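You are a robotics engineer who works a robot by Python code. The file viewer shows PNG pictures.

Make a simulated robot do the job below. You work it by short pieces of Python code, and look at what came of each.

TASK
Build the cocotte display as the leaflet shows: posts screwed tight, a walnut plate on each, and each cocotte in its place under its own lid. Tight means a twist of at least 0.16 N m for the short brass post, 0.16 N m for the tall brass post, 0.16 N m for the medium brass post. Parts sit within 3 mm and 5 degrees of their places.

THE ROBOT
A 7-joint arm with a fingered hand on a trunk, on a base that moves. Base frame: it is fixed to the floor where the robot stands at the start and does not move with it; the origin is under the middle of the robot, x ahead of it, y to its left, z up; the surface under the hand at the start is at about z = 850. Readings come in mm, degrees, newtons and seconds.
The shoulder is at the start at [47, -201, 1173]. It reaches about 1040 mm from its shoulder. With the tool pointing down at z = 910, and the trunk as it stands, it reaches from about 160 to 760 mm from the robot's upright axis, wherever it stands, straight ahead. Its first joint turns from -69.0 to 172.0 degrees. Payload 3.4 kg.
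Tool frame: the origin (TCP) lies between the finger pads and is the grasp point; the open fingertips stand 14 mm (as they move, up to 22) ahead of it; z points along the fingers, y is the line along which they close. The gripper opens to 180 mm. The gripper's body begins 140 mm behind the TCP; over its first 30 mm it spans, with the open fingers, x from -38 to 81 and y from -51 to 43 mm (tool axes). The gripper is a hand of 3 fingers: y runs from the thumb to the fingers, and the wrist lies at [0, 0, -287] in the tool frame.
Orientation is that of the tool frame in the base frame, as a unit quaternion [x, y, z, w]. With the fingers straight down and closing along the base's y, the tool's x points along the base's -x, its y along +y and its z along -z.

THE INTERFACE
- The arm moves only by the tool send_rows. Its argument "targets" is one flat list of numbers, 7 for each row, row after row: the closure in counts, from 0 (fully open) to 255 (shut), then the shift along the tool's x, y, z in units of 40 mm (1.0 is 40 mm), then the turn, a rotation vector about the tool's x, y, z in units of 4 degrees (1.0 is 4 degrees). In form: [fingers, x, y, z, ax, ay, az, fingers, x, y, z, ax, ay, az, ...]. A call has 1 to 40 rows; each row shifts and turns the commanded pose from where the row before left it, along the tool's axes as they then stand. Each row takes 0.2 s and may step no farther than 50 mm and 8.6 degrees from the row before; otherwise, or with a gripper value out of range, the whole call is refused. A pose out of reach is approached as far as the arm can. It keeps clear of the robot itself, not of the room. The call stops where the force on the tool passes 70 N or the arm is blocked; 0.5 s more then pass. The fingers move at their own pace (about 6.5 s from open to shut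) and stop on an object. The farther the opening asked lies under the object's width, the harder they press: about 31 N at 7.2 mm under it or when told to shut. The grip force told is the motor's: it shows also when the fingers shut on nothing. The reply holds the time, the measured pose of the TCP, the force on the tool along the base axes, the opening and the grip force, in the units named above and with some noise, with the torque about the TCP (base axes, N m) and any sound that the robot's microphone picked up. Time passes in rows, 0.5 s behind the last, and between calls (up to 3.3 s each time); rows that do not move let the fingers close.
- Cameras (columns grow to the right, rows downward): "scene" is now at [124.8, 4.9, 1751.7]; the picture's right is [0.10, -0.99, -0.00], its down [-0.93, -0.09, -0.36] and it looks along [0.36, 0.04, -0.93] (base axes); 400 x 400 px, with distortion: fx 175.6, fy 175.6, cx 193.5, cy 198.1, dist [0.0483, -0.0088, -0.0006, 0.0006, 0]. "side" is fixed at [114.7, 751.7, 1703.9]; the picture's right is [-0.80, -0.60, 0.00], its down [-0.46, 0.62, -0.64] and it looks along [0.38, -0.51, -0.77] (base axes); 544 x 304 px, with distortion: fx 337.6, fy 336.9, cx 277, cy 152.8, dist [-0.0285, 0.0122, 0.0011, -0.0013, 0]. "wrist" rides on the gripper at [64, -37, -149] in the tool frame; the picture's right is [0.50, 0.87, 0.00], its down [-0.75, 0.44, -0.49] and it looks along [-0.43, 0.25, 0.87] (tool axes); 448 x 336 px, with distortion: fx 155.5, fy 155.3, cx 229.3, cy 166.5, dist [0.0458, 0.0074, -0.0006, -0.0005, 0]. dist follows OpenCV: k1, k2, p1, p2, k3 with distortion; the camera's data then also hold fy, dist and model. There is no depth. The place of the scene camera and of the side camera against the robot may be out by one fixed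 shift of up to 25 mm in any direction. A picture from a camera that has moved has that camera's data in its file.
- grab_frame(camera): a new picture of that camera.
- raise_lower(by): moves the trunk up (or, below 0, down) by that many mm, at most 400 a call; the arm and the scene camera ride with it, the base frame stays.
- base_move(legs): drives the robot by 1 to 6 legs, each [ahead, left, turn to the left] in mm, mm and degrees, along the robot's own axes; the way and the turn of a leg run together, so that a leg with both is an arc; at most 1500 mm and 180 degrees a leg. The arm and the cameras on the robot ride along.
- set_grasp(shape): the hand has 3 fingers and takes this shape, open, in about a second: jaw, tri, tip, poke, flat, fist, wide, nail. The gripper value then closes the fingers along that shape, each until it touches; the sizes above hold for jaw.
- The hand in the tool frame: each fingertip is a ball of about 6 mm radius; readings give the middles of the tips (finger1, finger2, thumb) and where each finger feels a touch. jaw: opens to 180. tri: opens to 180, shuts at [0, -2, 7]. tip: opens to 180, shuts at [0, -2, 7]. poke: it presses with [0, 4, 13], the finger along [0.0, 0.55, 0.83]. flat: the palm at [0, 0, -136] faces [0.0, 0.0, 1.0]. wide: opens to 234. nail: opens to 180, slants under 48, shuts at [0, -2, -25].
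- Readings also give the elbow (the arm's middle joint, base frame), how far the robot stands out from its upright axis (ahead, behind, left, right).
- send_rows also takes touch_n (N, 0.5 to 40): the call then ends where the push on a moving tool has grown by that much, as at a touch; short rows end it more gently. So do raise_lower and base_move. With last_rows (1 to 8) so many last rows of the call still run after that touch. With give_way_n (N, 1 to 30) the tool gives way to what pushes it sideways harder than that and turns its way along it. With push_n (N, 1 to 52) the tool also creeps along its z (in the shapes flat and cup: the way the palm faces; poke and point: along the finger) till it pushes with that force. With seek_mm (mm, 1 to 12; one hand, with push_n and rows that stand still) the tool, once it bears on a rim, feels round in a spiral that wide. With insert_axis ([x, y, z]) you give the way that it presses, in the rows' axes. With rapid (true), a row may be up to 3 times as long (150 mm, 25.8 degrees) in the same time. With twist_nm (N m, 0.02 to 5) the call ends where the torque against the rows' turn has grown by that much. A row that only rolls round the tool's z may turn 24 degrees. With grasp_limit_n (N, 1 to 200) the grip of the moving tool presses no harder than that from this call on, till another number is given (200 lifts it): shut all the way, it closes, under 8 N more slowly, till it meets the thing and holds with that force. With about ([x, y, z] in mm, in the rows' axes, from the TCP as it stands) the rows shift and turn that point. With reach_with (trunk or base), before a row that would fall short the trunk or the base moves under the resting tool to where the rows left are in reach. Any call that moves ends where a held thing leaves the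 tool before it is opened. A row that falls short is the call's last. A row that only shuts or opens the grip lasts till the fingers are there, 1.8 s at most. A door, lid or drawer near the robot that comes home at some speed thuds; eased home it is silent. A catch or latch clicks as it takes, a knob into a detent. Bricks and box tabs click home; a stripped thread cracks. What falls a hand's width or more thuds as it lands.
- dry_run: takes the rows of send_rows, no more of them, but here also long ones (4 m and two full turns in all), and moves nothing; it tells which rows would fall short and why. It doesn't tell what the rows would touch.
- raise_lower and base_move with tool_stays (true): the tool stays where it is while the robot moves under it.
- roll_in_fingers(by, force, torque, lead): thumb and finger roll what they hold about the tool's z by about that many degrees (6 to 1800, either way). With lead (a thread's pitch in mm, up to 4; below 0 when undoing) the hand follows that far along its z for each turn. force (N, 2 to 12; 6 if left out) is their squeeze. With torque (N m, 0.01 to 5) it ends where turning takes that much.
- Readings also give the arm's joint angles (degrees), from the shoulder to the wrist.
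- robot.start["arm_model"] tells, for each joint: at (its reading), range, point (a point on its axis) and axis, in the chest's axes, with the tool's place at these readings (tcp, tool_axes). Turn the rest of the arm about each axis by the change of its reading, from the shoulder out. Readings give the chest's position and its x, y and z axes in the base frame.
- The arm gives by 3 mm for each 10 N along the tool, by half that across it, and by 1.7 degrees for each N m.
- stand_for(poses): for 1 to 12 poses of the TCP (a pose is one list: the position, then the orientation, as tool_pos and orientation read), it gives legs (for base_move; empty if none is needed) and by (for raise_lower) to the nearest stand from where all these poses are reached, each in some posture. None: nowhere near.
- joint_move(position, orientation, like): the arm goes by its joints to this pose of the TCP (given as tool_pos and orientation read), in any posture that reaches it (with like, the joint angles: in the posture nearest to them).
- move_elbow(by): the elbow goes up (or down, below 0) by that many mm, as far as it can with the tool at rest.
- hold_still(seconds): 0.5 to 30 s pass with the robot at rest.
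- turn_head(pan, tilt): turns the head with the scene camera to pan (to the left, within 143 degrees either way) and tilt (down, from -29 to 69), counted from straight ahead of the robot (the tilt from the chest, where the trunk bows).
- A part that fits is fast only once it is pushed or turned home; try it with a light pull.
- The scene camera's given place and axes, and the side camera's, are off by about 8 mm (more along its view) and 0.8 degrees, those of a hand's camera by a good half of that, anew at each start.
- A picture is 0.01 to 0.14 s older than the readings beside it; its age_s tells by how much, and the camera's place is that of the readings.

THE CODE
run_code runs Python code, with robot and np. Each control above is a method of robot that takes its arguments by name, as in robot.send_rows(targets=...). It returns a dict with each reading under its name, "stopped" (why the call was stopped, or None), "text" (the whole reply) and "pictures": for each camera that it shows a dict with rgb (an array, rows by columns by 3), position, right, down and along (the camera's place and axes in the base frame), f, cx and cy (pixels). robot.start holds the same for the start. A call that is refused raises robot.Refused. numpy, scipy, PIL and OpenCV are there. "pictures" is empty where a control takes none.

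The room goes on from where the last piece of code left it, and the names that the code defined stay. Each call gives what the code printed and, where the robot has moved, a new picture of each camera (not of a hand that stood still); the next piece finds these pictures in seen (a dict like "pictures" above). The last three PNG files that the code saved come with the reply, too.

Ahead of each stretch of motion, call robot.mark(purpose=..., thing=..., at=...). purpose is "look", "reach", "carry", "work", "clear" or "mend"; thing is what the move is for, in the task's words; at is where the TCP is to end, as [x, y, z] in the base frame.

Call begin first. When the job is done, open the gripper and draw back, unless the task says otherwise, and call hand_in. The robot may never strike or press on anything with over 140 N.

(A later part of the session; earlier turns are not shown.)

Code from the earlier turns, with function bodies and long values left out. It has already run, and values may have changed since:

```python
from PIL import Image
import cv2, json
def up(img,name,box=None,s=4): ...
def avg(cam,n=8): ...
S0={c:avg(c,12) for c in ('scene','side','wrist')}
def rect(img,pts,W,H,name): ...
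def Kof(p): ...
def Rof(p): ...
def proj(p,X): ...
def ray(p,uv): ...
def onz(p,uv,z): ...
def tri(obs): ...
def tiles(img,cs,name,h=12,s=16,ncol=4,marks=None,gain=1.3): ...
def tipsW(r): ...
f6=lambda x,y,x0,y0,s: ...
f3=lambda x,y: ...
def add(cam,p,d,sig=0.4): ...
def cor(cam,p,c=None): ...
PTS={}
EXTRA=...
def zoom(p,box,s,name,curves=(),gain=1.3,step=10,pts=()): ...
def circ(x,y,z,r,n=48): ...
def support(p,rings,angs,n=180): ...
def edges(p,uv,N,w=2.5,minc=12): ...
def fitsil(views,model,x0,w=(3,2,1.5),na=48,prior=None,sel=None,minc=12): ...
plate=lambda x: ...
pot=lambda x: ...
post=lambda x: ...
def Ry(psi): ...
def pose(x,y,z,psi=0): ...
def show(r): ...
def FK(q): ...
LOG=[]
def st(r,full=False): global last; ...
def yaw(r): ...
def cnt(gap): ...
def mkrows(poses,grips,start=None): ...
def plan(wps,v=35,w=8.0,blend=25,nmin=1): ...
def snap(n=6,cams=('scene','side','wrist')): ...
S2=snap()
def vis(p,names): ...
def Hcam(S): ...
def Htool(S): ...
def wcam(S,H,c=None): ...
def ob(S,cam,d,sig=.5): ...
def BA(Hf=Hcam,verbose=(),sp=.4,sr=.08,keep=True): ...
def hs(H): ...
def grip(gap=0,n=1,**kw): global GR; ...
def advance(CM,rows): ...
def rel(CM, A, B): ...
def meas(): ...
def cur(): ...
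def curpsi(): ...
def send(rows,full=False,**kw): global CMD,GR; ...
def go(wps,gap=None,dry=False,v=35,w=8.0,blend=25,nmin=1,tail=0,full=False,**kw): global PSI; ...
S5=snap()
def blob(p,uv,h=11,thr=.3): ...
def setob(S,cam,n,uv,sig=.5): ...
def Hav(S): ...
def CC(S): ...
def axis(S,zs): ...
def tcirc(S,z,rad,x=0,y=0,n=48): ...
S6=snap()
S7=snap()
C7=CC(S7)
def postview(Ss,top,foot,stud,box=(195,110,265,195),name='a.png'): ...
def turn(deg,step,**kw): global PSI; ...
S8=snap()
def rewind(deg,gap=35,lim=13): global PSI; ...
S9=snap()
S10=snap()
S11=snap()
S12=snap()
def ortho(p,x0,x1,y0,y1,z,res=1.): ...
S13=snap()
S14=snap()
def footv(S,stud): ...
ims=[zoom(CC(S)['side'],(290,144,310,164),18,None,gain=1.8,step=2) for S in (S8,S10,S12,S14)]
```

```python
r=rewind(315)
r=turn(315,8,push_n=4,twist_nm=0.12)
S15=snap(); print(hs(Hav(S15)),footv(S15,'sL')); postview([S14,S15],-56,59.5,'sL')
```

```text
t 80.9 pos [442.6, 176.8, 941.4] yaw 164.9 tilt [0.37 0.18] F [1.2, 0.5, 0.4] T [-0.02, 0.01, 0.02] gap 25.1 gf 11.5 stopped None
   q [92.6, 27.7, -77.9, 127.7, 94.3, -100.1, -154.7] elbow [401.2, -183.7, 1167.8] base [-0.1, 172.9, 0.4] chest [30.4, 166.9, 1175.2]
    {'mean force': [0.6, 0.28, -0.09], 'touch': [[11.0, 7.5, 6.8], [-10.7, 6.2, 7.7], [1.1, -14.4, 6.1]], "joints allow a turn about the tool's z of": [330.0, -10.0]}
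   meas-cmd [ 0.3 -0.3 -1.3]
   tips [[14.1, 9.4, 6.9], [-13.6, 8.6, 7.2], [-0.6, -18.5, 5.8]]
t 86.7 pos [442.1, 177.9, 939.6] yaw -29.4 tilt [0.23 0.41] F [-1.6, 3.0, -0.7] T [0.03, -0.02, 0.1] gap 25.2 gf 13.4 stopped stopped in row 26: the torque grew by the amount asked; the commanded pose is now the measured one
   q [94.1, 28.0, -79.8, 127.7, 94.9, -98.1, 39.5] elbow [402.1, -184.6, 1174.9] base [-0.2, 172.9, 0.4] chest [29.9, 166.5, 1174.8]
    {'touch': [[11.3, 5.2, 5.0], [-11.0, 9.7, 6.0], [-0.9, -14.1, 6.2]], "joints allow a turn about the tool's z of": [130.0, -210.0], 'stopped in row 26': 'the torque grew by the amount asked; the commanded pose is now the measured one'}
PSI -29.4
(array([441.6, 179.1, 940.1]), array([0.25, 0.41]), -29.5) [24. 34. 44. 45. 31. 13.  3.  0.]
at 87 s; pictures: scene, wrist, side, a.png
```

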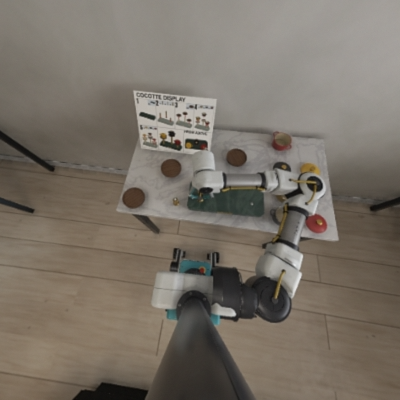

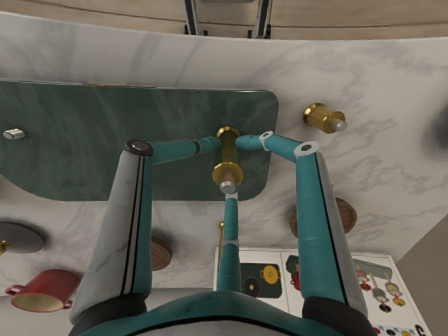

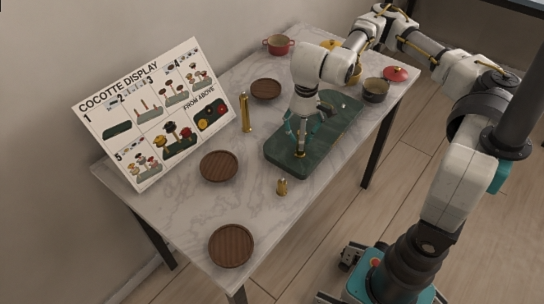

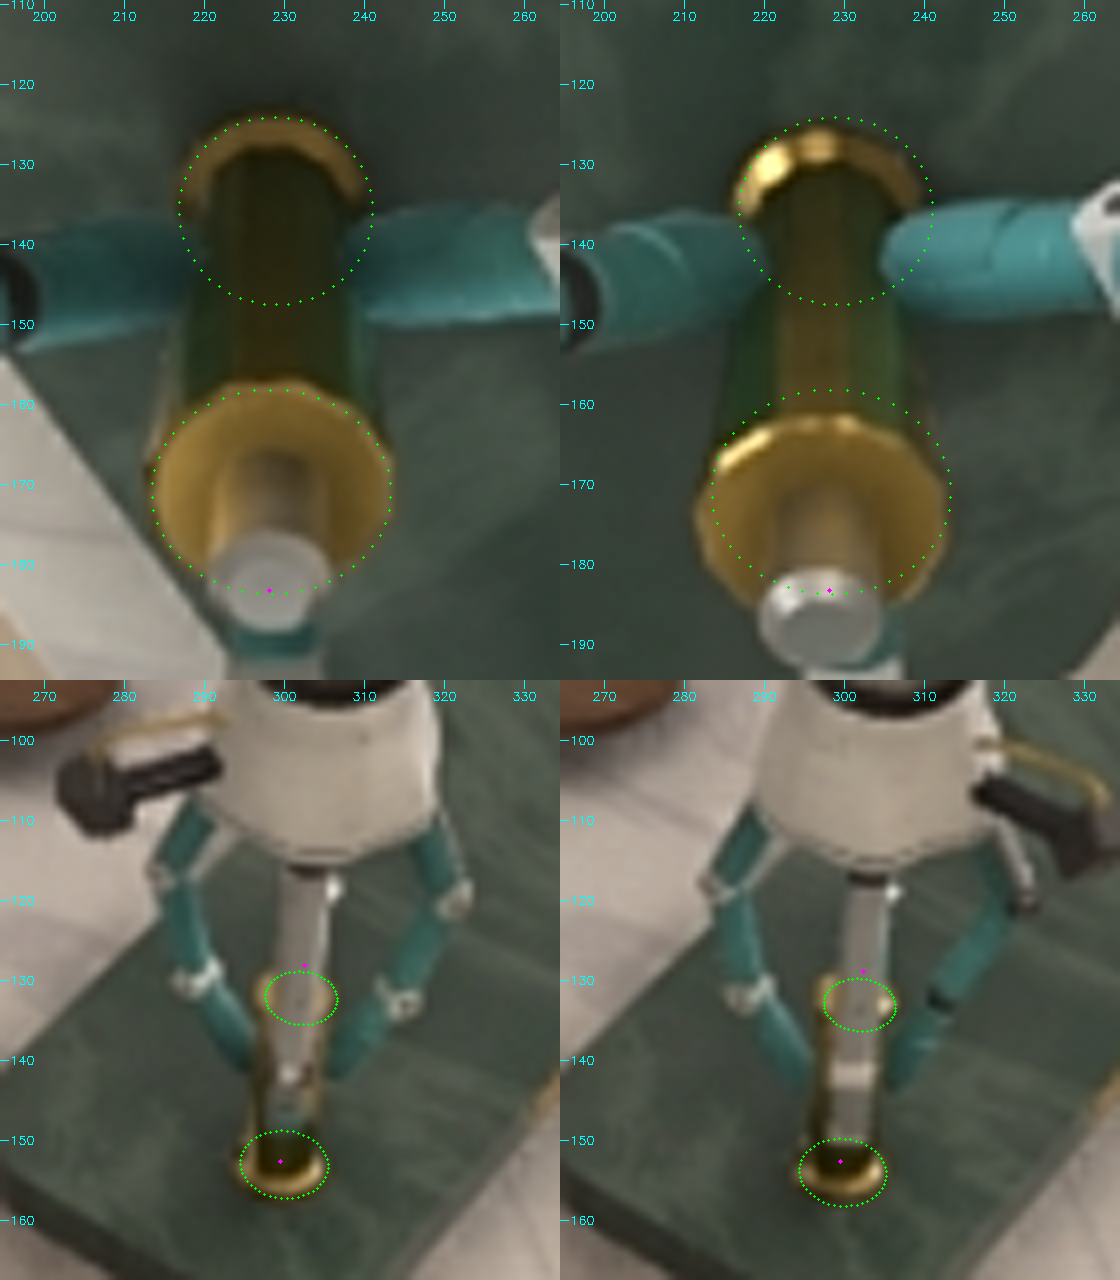

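```python
def torq(n=4):
    T=[];F=[]
    for i in range(n):
        h=robot.hold_still(seconds=0.5); T.append(h['ft_torque']); F.append(h['force'])
    print('Tz',[t[2] for t in T],'mean T',np.mean(T,0).round(3).tolist(),'F',np.mean(F,0))
torq(3)
def diff(Sa,Sb,cam='side',box=(190,25,420,275),name='a.png'):
    d=np.clip(128+3*(Sb[cam]['rgb'].astype(float)-Sa[cam]['rgb']),0,255).astype(np.uint8); up(d,name,box,5)
diff(S0,S15)
C15=CC(S15); V=vis(C15['wrist'],['sR','pS','Lk','Ly','Lbl','kK'])
tiles(S15['wrist']['rgb'],[v[1] for v in V],'b.png',ncol=3); print(V)
```

```text
Tz [0.15, 0.16, 0.18] mean T [0.02, -0.033, 0.163] F [-1.63  3.1   0.33]
[('sR', array([ 10.98, 132.82])), ('pS', array([342.05, 126.01])), ('Lk', array([251.04, 287.45])), ('Ly', array([270.3 , 275.16])), ('Lbl', array([388.72, 254.83]))]
at 88 s; pictures: scene, wrist, side, a.png, b.png
```

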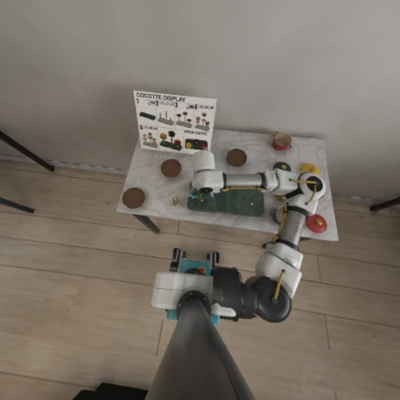

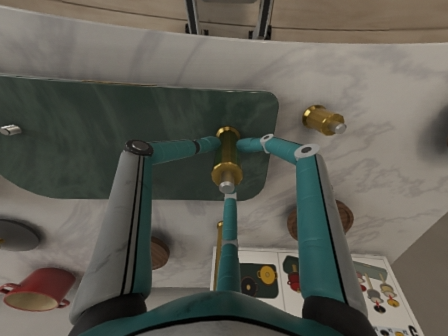

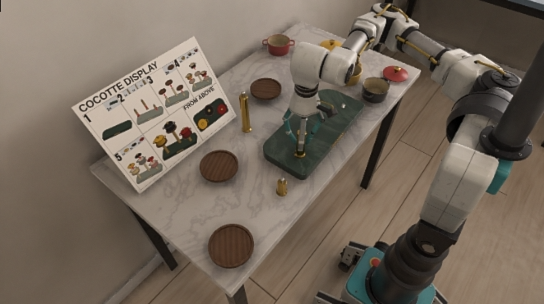

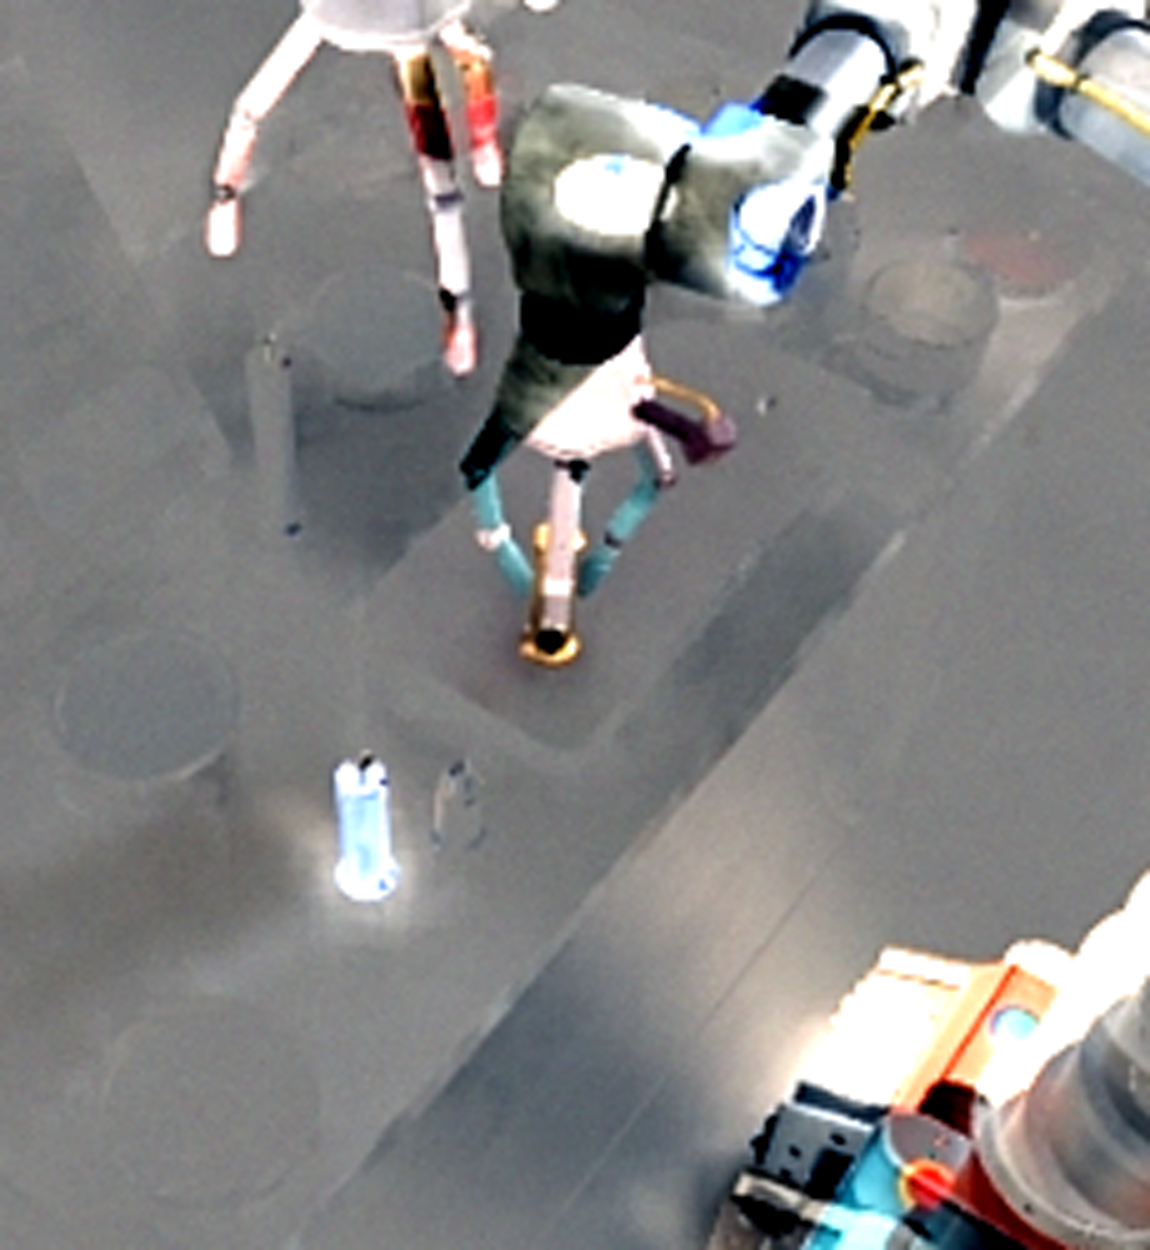

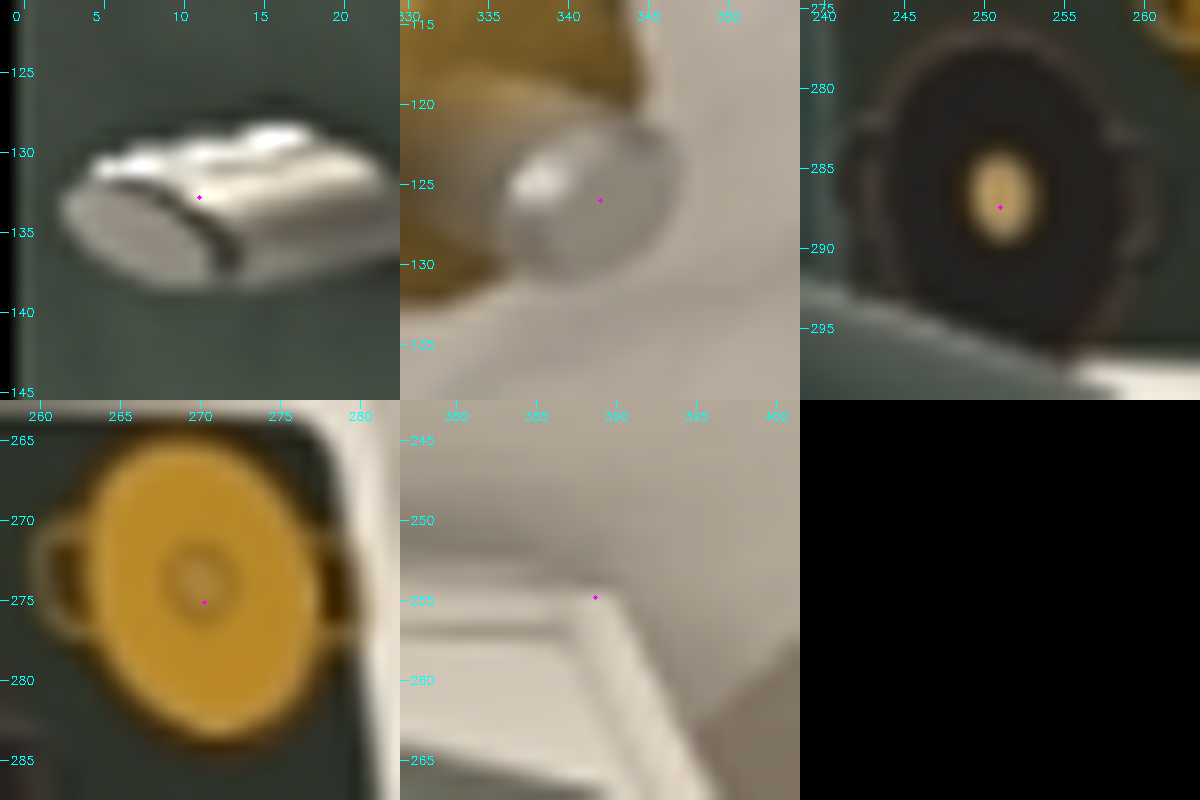

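```python
r=turn(18,1.5,twist_nm=0.08,grasp_limit_n=22)
torq(3)
S16=snap(); print(hs(Hav(S16))); postview([S15,S16],-58,57.5,'sL',box=(195,115,265,200))
```

```text
t 90.6 pos [441.9, 181.0, 939.9] yaw -36.7 tilt [0.36 0.36] F [-0.2, 2.3, 0.4] T [-0.01, 0.0, 0.25] gap 25.4 gf 22.1 stopped stopped in row 7: the torque grew by the amount asked; the commanded pose is now the measured one
   q [94.2, 27.8, -79.9, 127.8, 94.7, -98.0, 47.0] elbow [402.0, -181.2, 1173.2] base [-0.1, 172.8, 0.4] chest [30.1, 166.8, 1174.8]
    {'touch': [[9.1, 7.0, 6.9], [-12.2, 7.9, 6.0], [-1.3, -14.3, 5.6]], "joints allow a turn about the tool's z of": [120.0, -220.0], 'stopped in row 7': 'the torque grew by the amount asked; the commanded pose is now the measured one'}
PSI -36.7
Tz [0.23, 0.24, 0.26] mean T [0.027, -0.027, 0.243] F [0.   3.2  0.23]
(array([441.4, 181.4, 940.1]), array([0.38, 0.47]), -36.7)
at 92 s; pictures: scene, wrist, side, a.png
```

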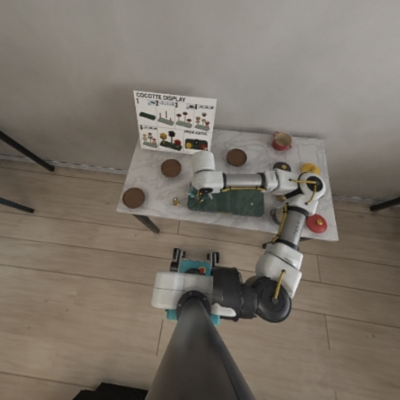

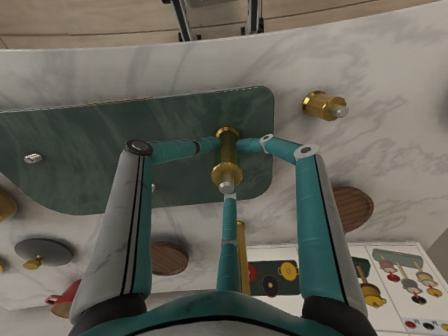

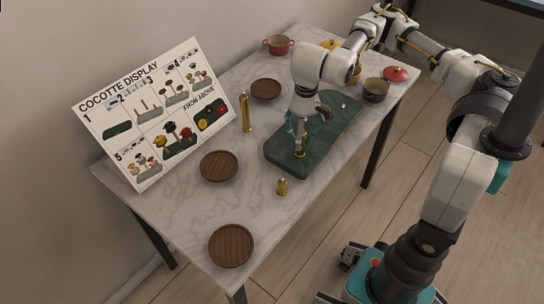

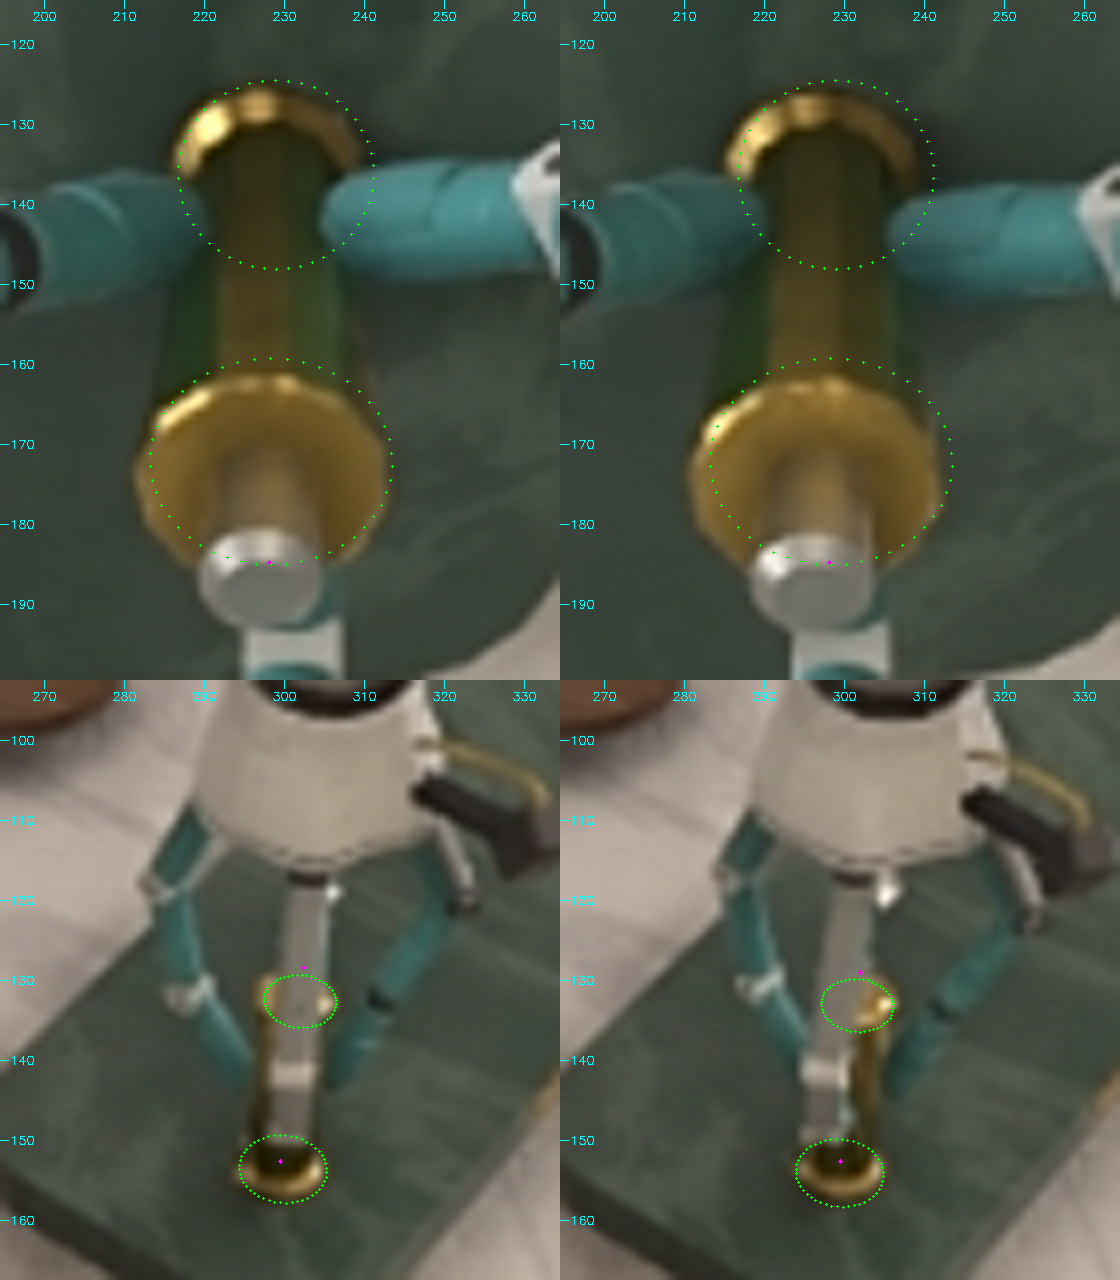

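```python
CMD=Hav(S16)
robot.mark(purpose='clear',thing='medium brass post',at=[442,179,1030])
r=grip(44)
robot.mark(purpose='reach',thing='short brass post',at=[419,308,890])
r=go([(442.5,179,1036,0),(419.2,307.6,1030,80),(419.2,307.6,945,140)],gap=46,blend=20)
S17=snap(); C17=CC(S17); print(hs(Hav(S17)))
PTS['qL']=np.array([442.3,178.3,997.7])
V=vis(C17['wrist'],['pS','qL','sM','sR','Tfl']); print(V)
tiles(S17['wrist']['rgb'],[v[1] for v in V],'a.png',ncol=3)
tiles(S17['side']['rgb'],proj(C17['side'],np.vstack([PTS['qL'],tipsW(r)])),'b.png',ncol=4)
```

```text
t 93.5 pos [441.3, 179.1, 940.4] yaw -37.2 tilt [0.36 0.36] F [-0.7, -0.6, 0.2] T [-0.02, 0.02, 0.01] gap 44.7 gf 0.0 stopped None
   q [94.2, 27.9, -79.8, 127.8, 94.8, -98.1, 47.5] elbow [403.1, -182.5, 1173.9] base [-0.1, 172.8, 0.4] chest [29.8, 166.9, 1175.3]
    {'mean force': [0.09, 1.11, 0.09], "joints allow a turn about the tool's z of": [120.0, -220.0]}
   tips [[25.2, 14.2, 7.2], [-24.0, 13.6, 6.8], [-0.3, -27.4, 7.1]]
25 rows
t 99.0 pos [420.1, 305.0, 945.5] yaw 139.3 tilt [-0.04 -0.11] F [-0.5, 0.4, 0.3] T [0.03, -0.03, 0.03] gap 46.5 gf 0.1 stopped None
   q [97.2, 8.8, -82.7, 116.2, 95.2, -96.1, -121.5] elbow [430.1, -57.8, 1192.7] base [-0.1, 172.9, 0.4] chest [30.8, 168.1, 1176.9]
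    {"joints allow a turn about the tool's z of": [330.0, -50.0]}
   meas-cmd [ 0.9 -2.6  0.5]
(array([420.3, 305.8, 945.2]), array([-0.05, -0.12]), 139.4)
[('pS', array([227.59, 144.23])), ('qL', array([430.3 , 119.48])), ('Tfl', array([ 76.65, 193.25]))]
at 99 s; pictures: scene, wrist, side, a.png, b.png
```

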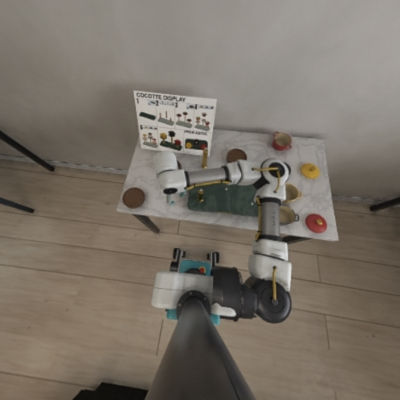

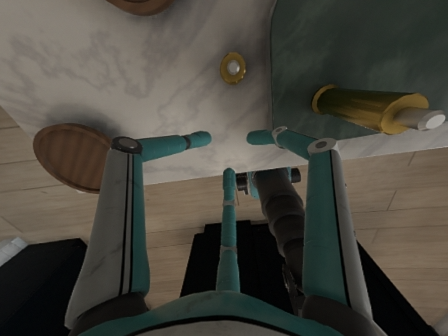

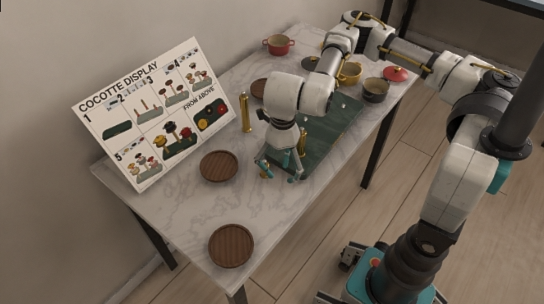

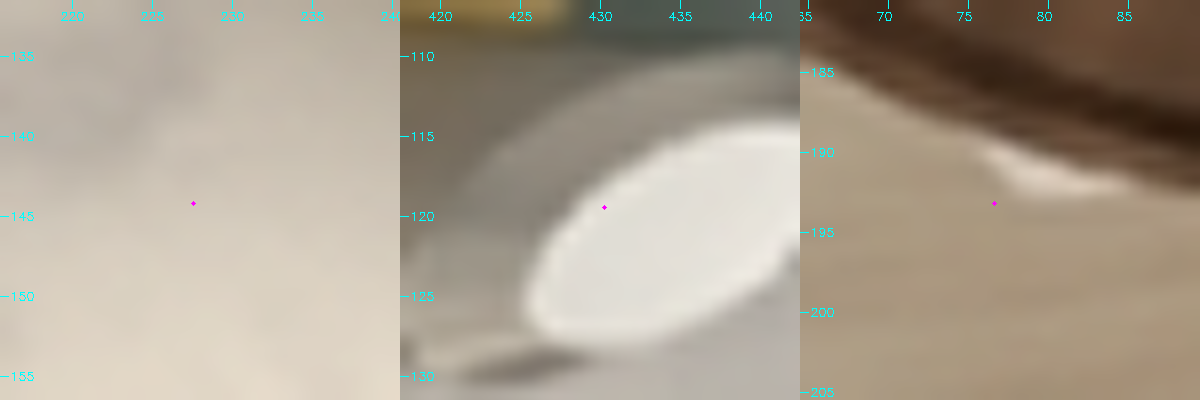

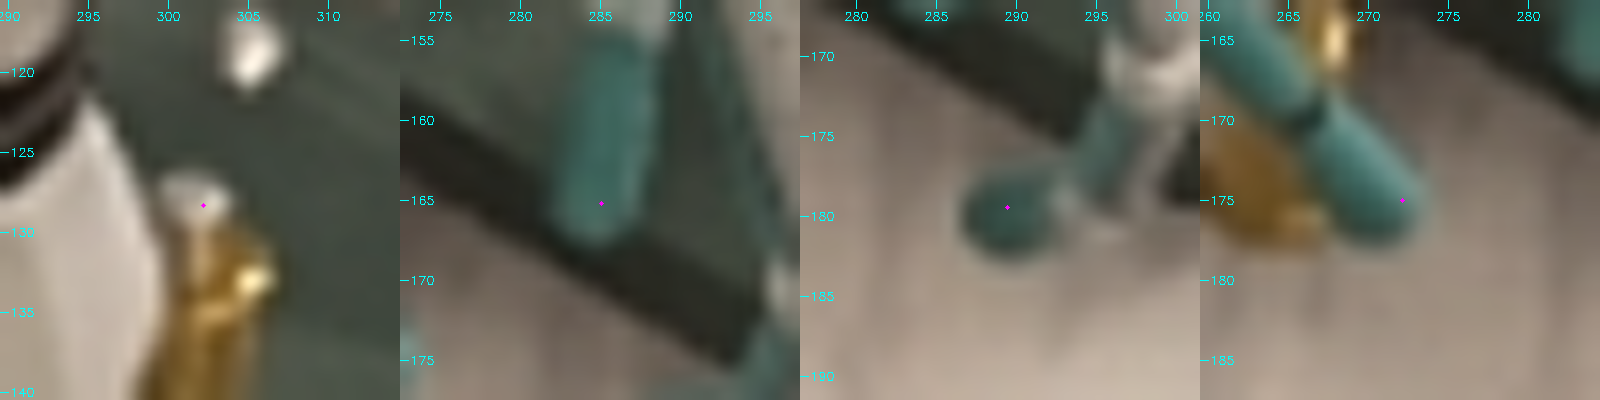

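```python
diff(S0,S17,name='a.png')
zoom(C17['wrist'],(205,40,265,100),14,'b.png',step=5)
zoom(C17['scene'],(115,125,345,245),7,'c.png')
print(onz(C17['wrist'],(233.5,67.5),914.3))
print(LOG[-1]['text'])
```

```text
[[497.06 286.39 914.3 ]]
clock: 99.0
tool_pos: [420.1, 305.0, 945.5]
orientation: [0.938, -0.348, 0.0, 0.001]
force: [-0.5, 0.4, 0.3]
ft_torque: [0.03, -0.03, 0.03]
finger_gap: 46.5
grasp_force: 0.1
shape: jaw
fingertips: [[25.2, 14.2, 7.2], [-25.0, 14.3, 7.1], [0.3, -28.6, 7.3]]
joint angles: [97.2, 8.8, -82.7, 116.2, 95.2, -96.1, -121.5]
elbow: [430.1, -57.8, 1192.7]
joints allow a turn about the tool's z of: [330.0, -50.0]
trunk travel left (down, up): [-282.0, 260.0]
robot x, y, heading: [-0.1, 172.9, 0.4]
stands out: [520.0, 260.0, 252.0, 301.0]
chest position: [30.8, 168.1, 1176.9]
chest axes: [[0.9958, 0.002, -0.0912], [-0.0019, 1.0, 0.0018], [0.0912, -0.0016, 0.9958]]
head pan, tilt: [5.8, 68.8]
at 99 s; pictures: a.png, b.png, c.png
```

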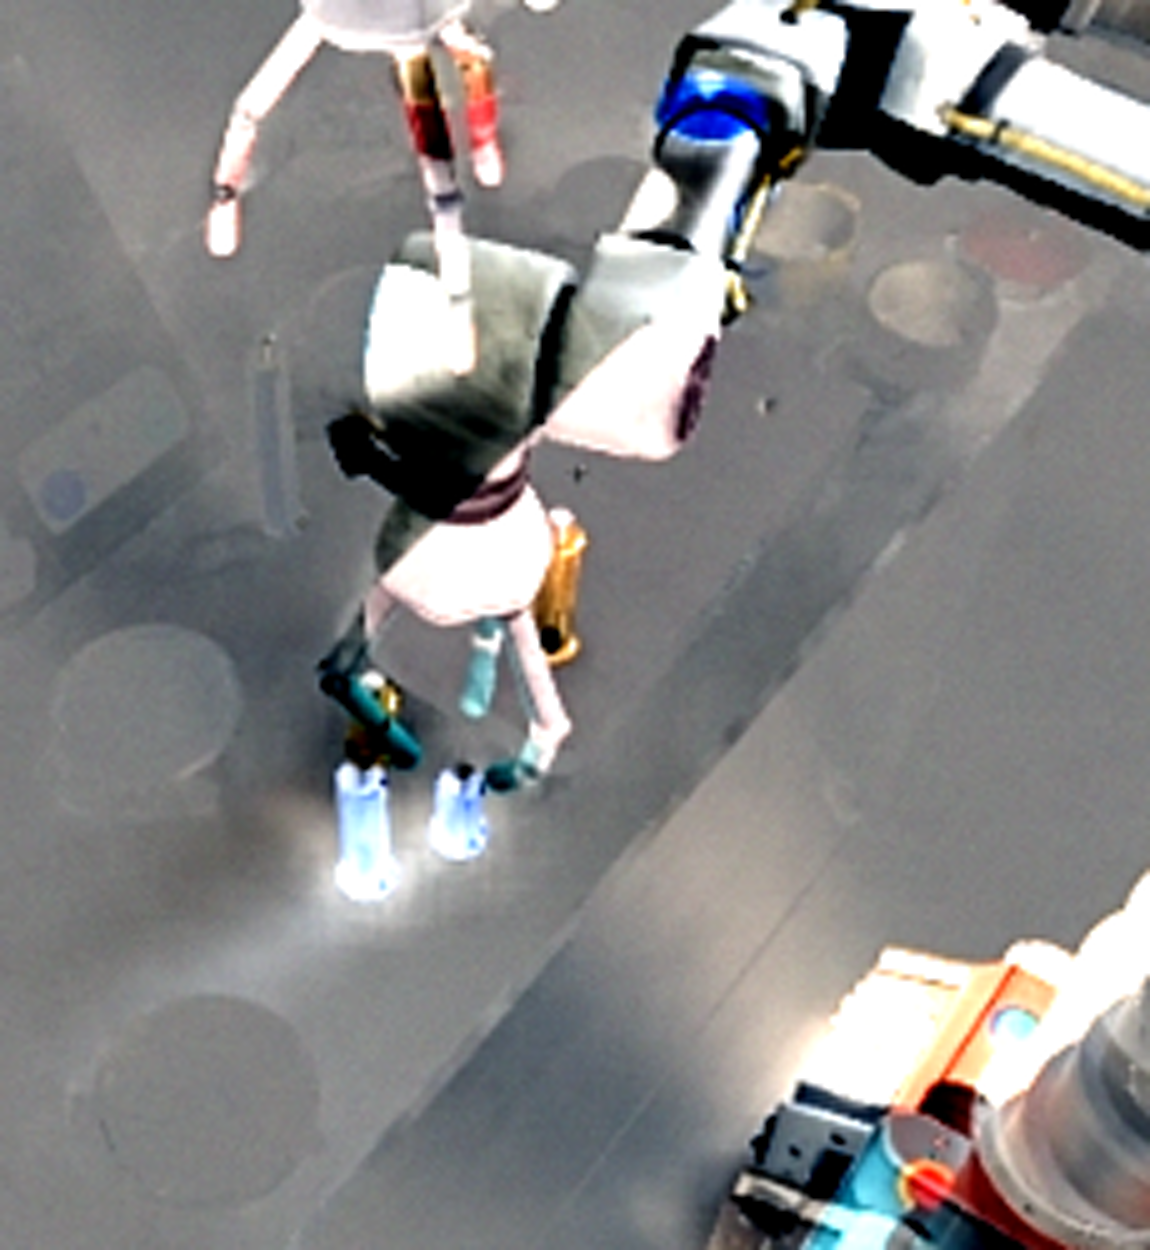

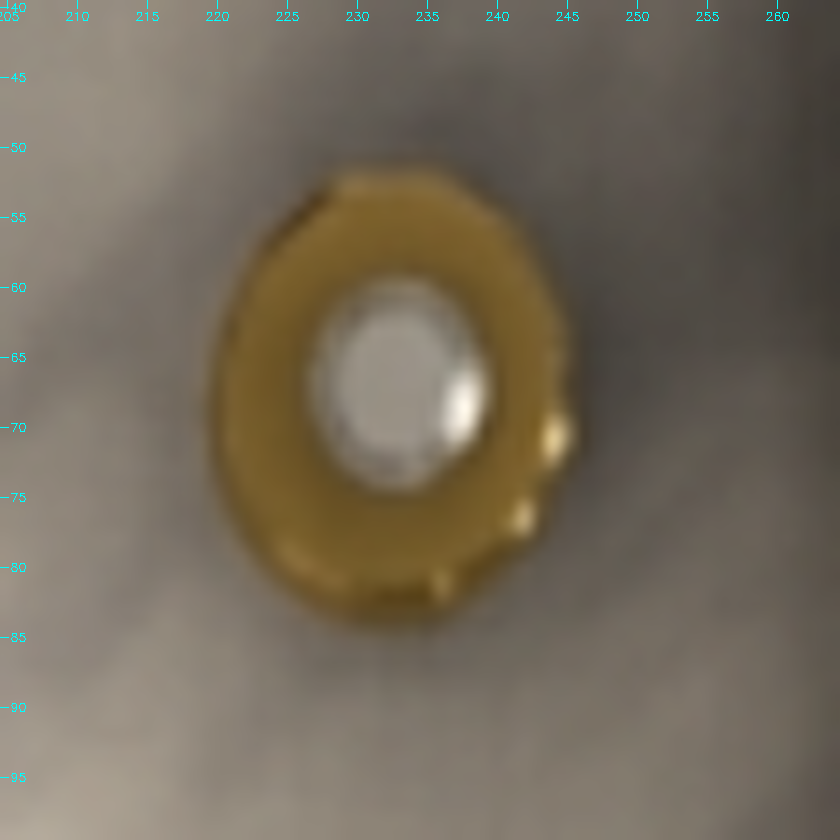

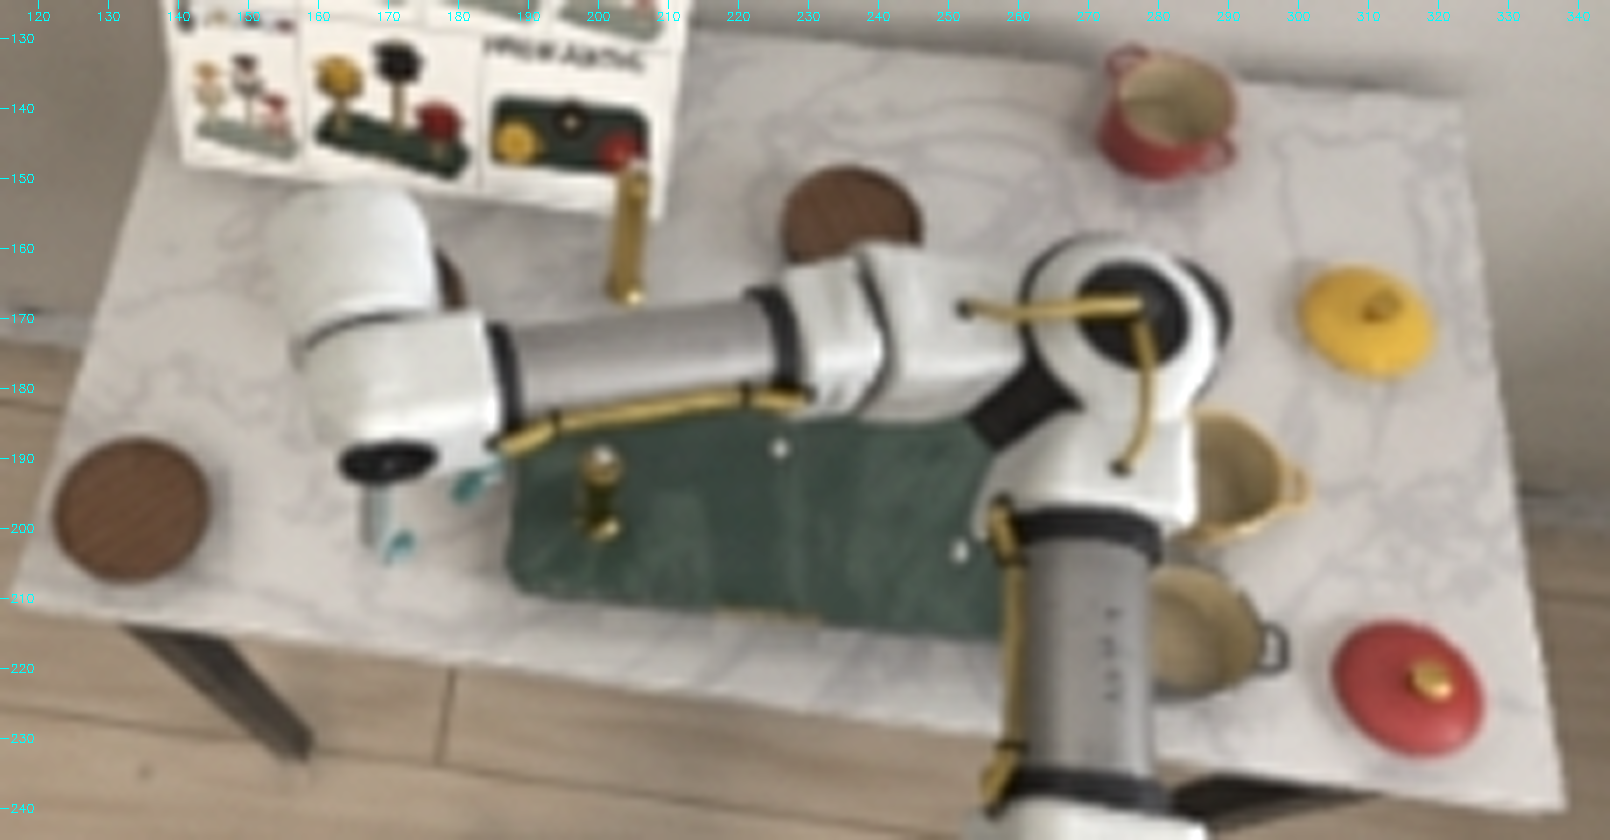

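```python
ob(S17,'wrist',{'pS2':(232.9,66.9)},.4); ob(S17,'wrist',{'qL':(436.2,121.2)},1.); ob(S17,'side',{'qL':(301.7,128.0)},.4)
ob(S15,'wrist',{'sR':(13,133.3),'pS':(342.3,126.3),'Lk':(251.1,286.7),'Ly':(270,274)},.6)
ob(S15,'wrist',{'qL':(227,187.8)},.5); ob(S16,'wrist',{'qL':(226,187.9)},.5)
PTS['pS2']=onz(C17['wrist'],(232.9,66.9),914.3)[0]
EXTRA.append(lambda P:[(P['pS2'][2]-P['pS'][2])/.1,(P['qL'][0]-P['sL'][0])/.3,(P['qL'][1]-P['sL'][1])/.3,((P['qL'][2]-P['pM'][2])-32)/3])
KP=('pM','pS2','pT','sL','sM','sR','qL','Tfr')
BA(Hav,KP,sp=.6,sr=.12)
OFF=Hav(S17)[0]-CMD[0]; print(OFF)
t=PTS['pS2']-OFF
robot.mark(purpose='reach',thing='short brass post',at=[float(PTS['pS2'][0]),float(PTS['pS2'][1]),889])
r=go([(t[0],t[1],940,140)],v=25)
S18=snap(); C18=CC(S18); print(hs(Hav(S18)))
def postcv(P_,z0=850): return [circ(P_[0],P_[1],P_[2],3.7,16),circ(P_[0],P_[1],P_[2]-17.5,13.3),circ(P_[0],P_[1],z0+2,17.3)]
zoom(C18['wrist'],(190,105,270,185),12,'a.png',curves=postcv(PTS['pS2']),pts=proj(C18['wrist'],axis(S18,[26,88])))
```

```text
scene [-5.71  7.94 -6.11 -0.26  0.14  0.4 ] [3.5  4.36 2.53 0.27 0.2  0.15]
side [ 1.18  7.19 -2.08 -0.42  0.44  0.13] [3.   3.38 2.85 0.2  0.17 0.15]
wrist [ 1.55  5.92 -3.01  0.19 -0.32  0.  ] [0.52 0.56 0.77 0.15 0.13 0.13]
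Tfr [ 303.74 -514.97  850.86] [2.63 3.83 2.26]
pM [445.45 362.84 965.7 ] [0.57 0.49 1.08]
pS2 [498.01 287.18 914.64] [0.68 0.76 1.05]
pT [ 666.85  173.47 1014.28] [1.42 0.92 1.98]
qL [442.8  178.52 999.75] [0.51 0.5  0.97]
sL [442.92 178.59 886.96] [0.49 0.53 1.03]
sM [511.79  43.01 886.96] [0.72 0.82 1.07]
sR [441.47 -91.81 886.98] [0.99 1.28 1.06]
big [(0, 'scene', 'Tfl', [-0.0, 1.1]), (0, 'wrist', 2, [1.0, 0.0])]
cost 25.060719228113435 290
[ 1.14 -1.8   0.22]
6 rows
t 100.9 pos [498.8, 286.7, 938.8] yaw 139.3 tilt [-0.04 -0.11] F [0.2, -0.1, 0.0] T [-0.04, -0.02, 0.01] gap 46.5 gf 0.0 stopped None
   q [96.2, 10.8, -83.1, 105.9, 92.9, -96.7, -133.9] elbow [433.7, -69.1, 1187.1] base [-0.1, 172.9, 0.4] chest [31.1, 168.0, 1176.9]
    {"joints allow a turn about the tool's z of": [310.0, -30.0]}
   meas-cmd [ 1.9 -2.3 -1.2]
(array([498.7, 287.3, 939.3]), array([-0.05, -0.12]), 139.3)
at 101 s; pictures: scene, wrist, side, a.png
```

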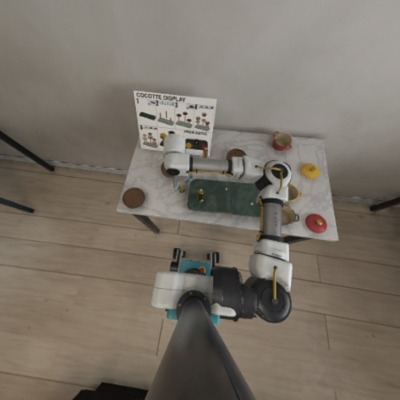

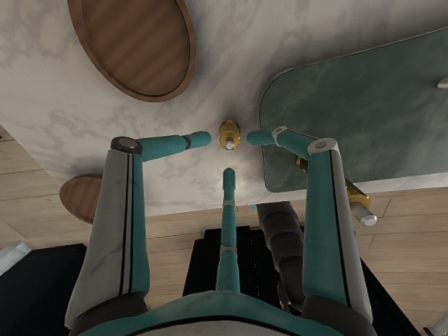

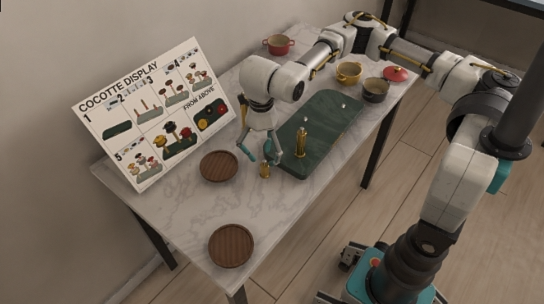

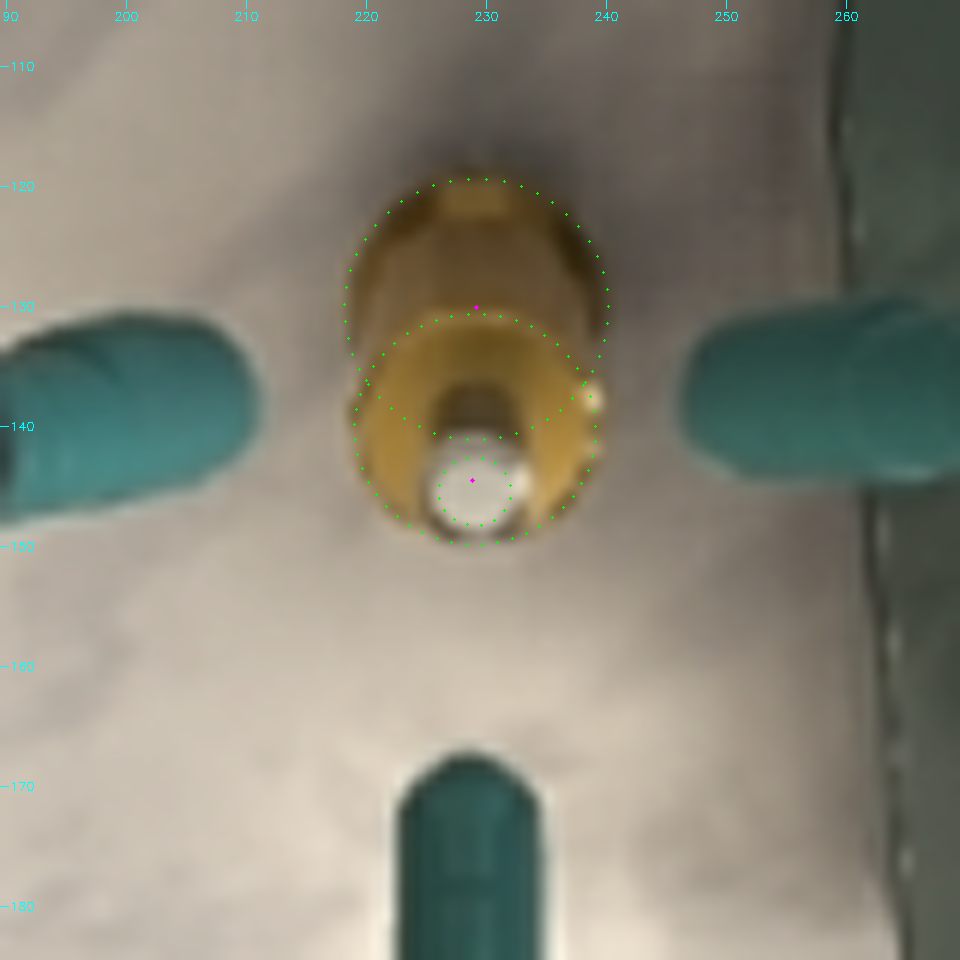

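```python
ob(S18,'wrist',{'pS2':(228.9,145.5)},.4)
p=CMD[0]
r=go([(p[0]-.7,p[1],889.5,140)],gap=34,v=20)
r=grip(0,2,grasp_limit_n=20)
S19=snap(); C19=CC(S19); print(hs(Hav(S19)))
zoom(C19['wrist'],(190,110,270,190),10,'a.png',curves=postcv(PTS['pS2']),pts=proj(C19['wrist'],axis(S19,[-25])))
```

```text
6 rows
t 102.5 pos [496.2, 287.0, 890.1] yaw 139.3 tilt [-0.04 -0.11] F [-0.2, 0.1, -0.1] T [0.05, 0.01, -0.03] gap 34.4 gf 0.0 stopped None
   q [93.0, 11.2, -87.2, 106.9, 88.6, -93.2, -133.6] elbow [432.0, -71.6, 1159.8] base [-0.1, 172.9, 0.4] chest [32.0, 168.0, 1175.3]
    {"joints allow a turn about the tool's z of": [310.0, -30.0]}
   meas-cmd [ 0.  -2.   0.6]
t 103.9 pos [496.2, 286.8, 889.8] yaw 139.3 tilt [-0.04 -0.11] F [0.0, 0.2, -0.7] T [0.0, 0.02, 0.03] gap 24.4 gf 14.1 stopped None
   q [92.9, 11.2, -87.2, 106.9, 88.5, -93.2, -133.6] elbow [432.0, -71.6, 1159.8] base [-0.1, 172.9, 0.4] chest [32.0, 168.1, 1175.3]
    {'mean force': [0.04, 0.11, 0.04], 'touch': [[13.1, 8.0, 7.0], [-9.8, 6.2, 7.3], [0.2, -12.6, 6.7]], "joints allow a turn about the tool's z of": [310.0, -30.0]}
   tips [[16.4, 10.1, 6.8], [-13.8, 8.0, 6.2], [-0.3, -17.0, 5.7]]
(array([496.4, 287.2, 889.1]), array([-0.09, -0.13]), 139.3)
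at 104 s; pictures: scene, wrist, side, a.png
```

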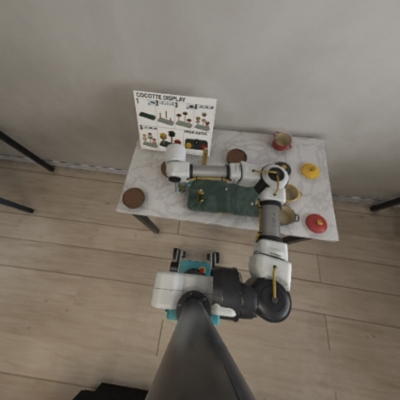

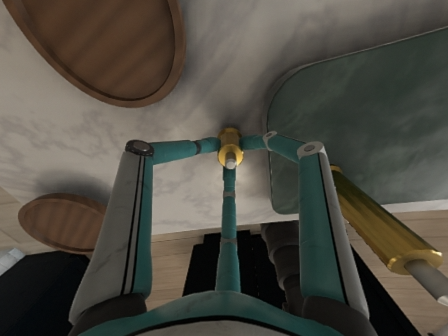

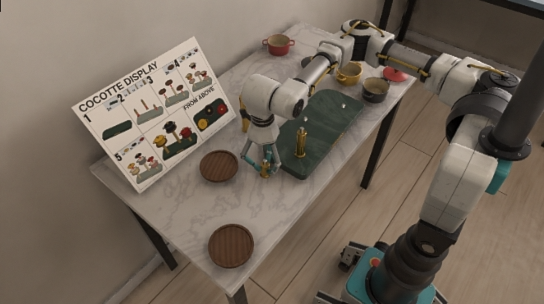

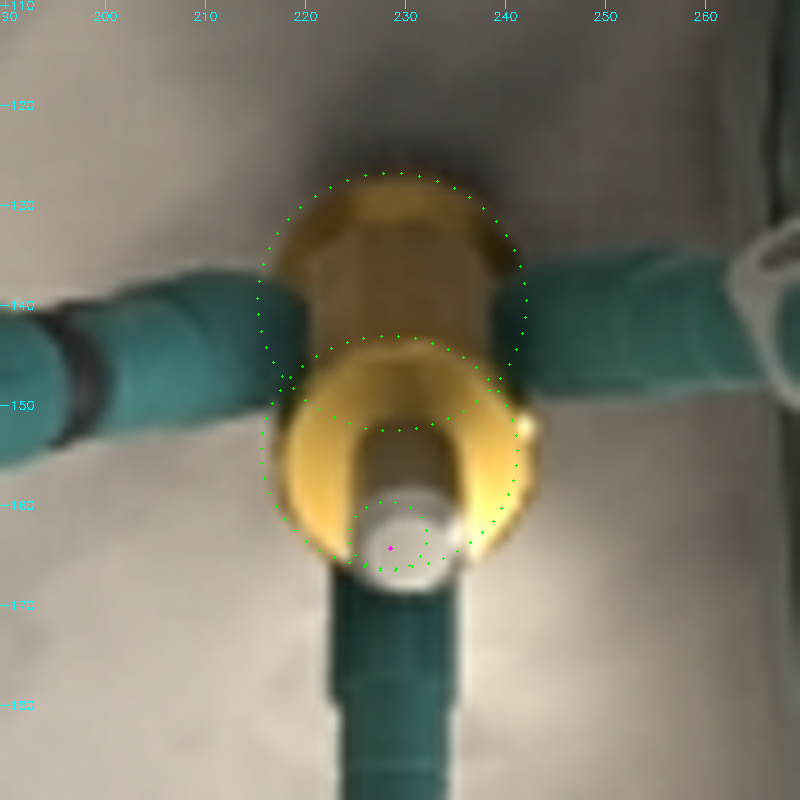

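```python
robot.mark(purpose='carry',thing='short brass post',at=[441,-91,928])
p=CMD[0]
W=[(p[0],p[1],1062,140),(490,130,1062,140),(440.4,-89,1000,138),(440.4,-89,944,138)]
r=go(W,v=35,blend=35,tail=1)
S20=snap(); C20=CC(S20); print(hs(Hav(S20)))
V=vis(C20['wrist'],['sM','qL','kK','kR','pT']); print(V)
tiles(S20['wrist']['rgb'],[v[1] for v in V],'b.png',ncol=4)
postview([S19,S20],-25,39.4,'sR')
```

```text
20 rows
t 108.5 pos [438.8, -91.0, 944.5] yaw 137.7 tilt [-0.06 -0.47] F [0.3, 0.0, -1.0] T [-0.02, -0.01, 0.03] gap 24.0 gf 19.8 stopped None
   q [99.7, 68.5, -83.3, 136.8, 98.7, -96.7, -158.7] elbow [216.7, -378.6, 1192.4] base [-0.2, 172.9, 0.4] chest [31.0, 164.2, 1174.1]
    {'touch': [[12.5, 7.7, 7.5], [-10.3, 7.2, 7.0], [0.1, -12.7, 6.3]], "joints allow a turn about the tool's z of": [330.0, -10.0]}
   meas-cmd [-1.6 -2.   0.5]
(array([438.9, -90.4, 944.3]), array([-0.01, -0.41]), 137.7)
[('sM', array([109.93, 102.13]))]
at 108 s; pictures: scene, wrist, side, b.png, a.png
```

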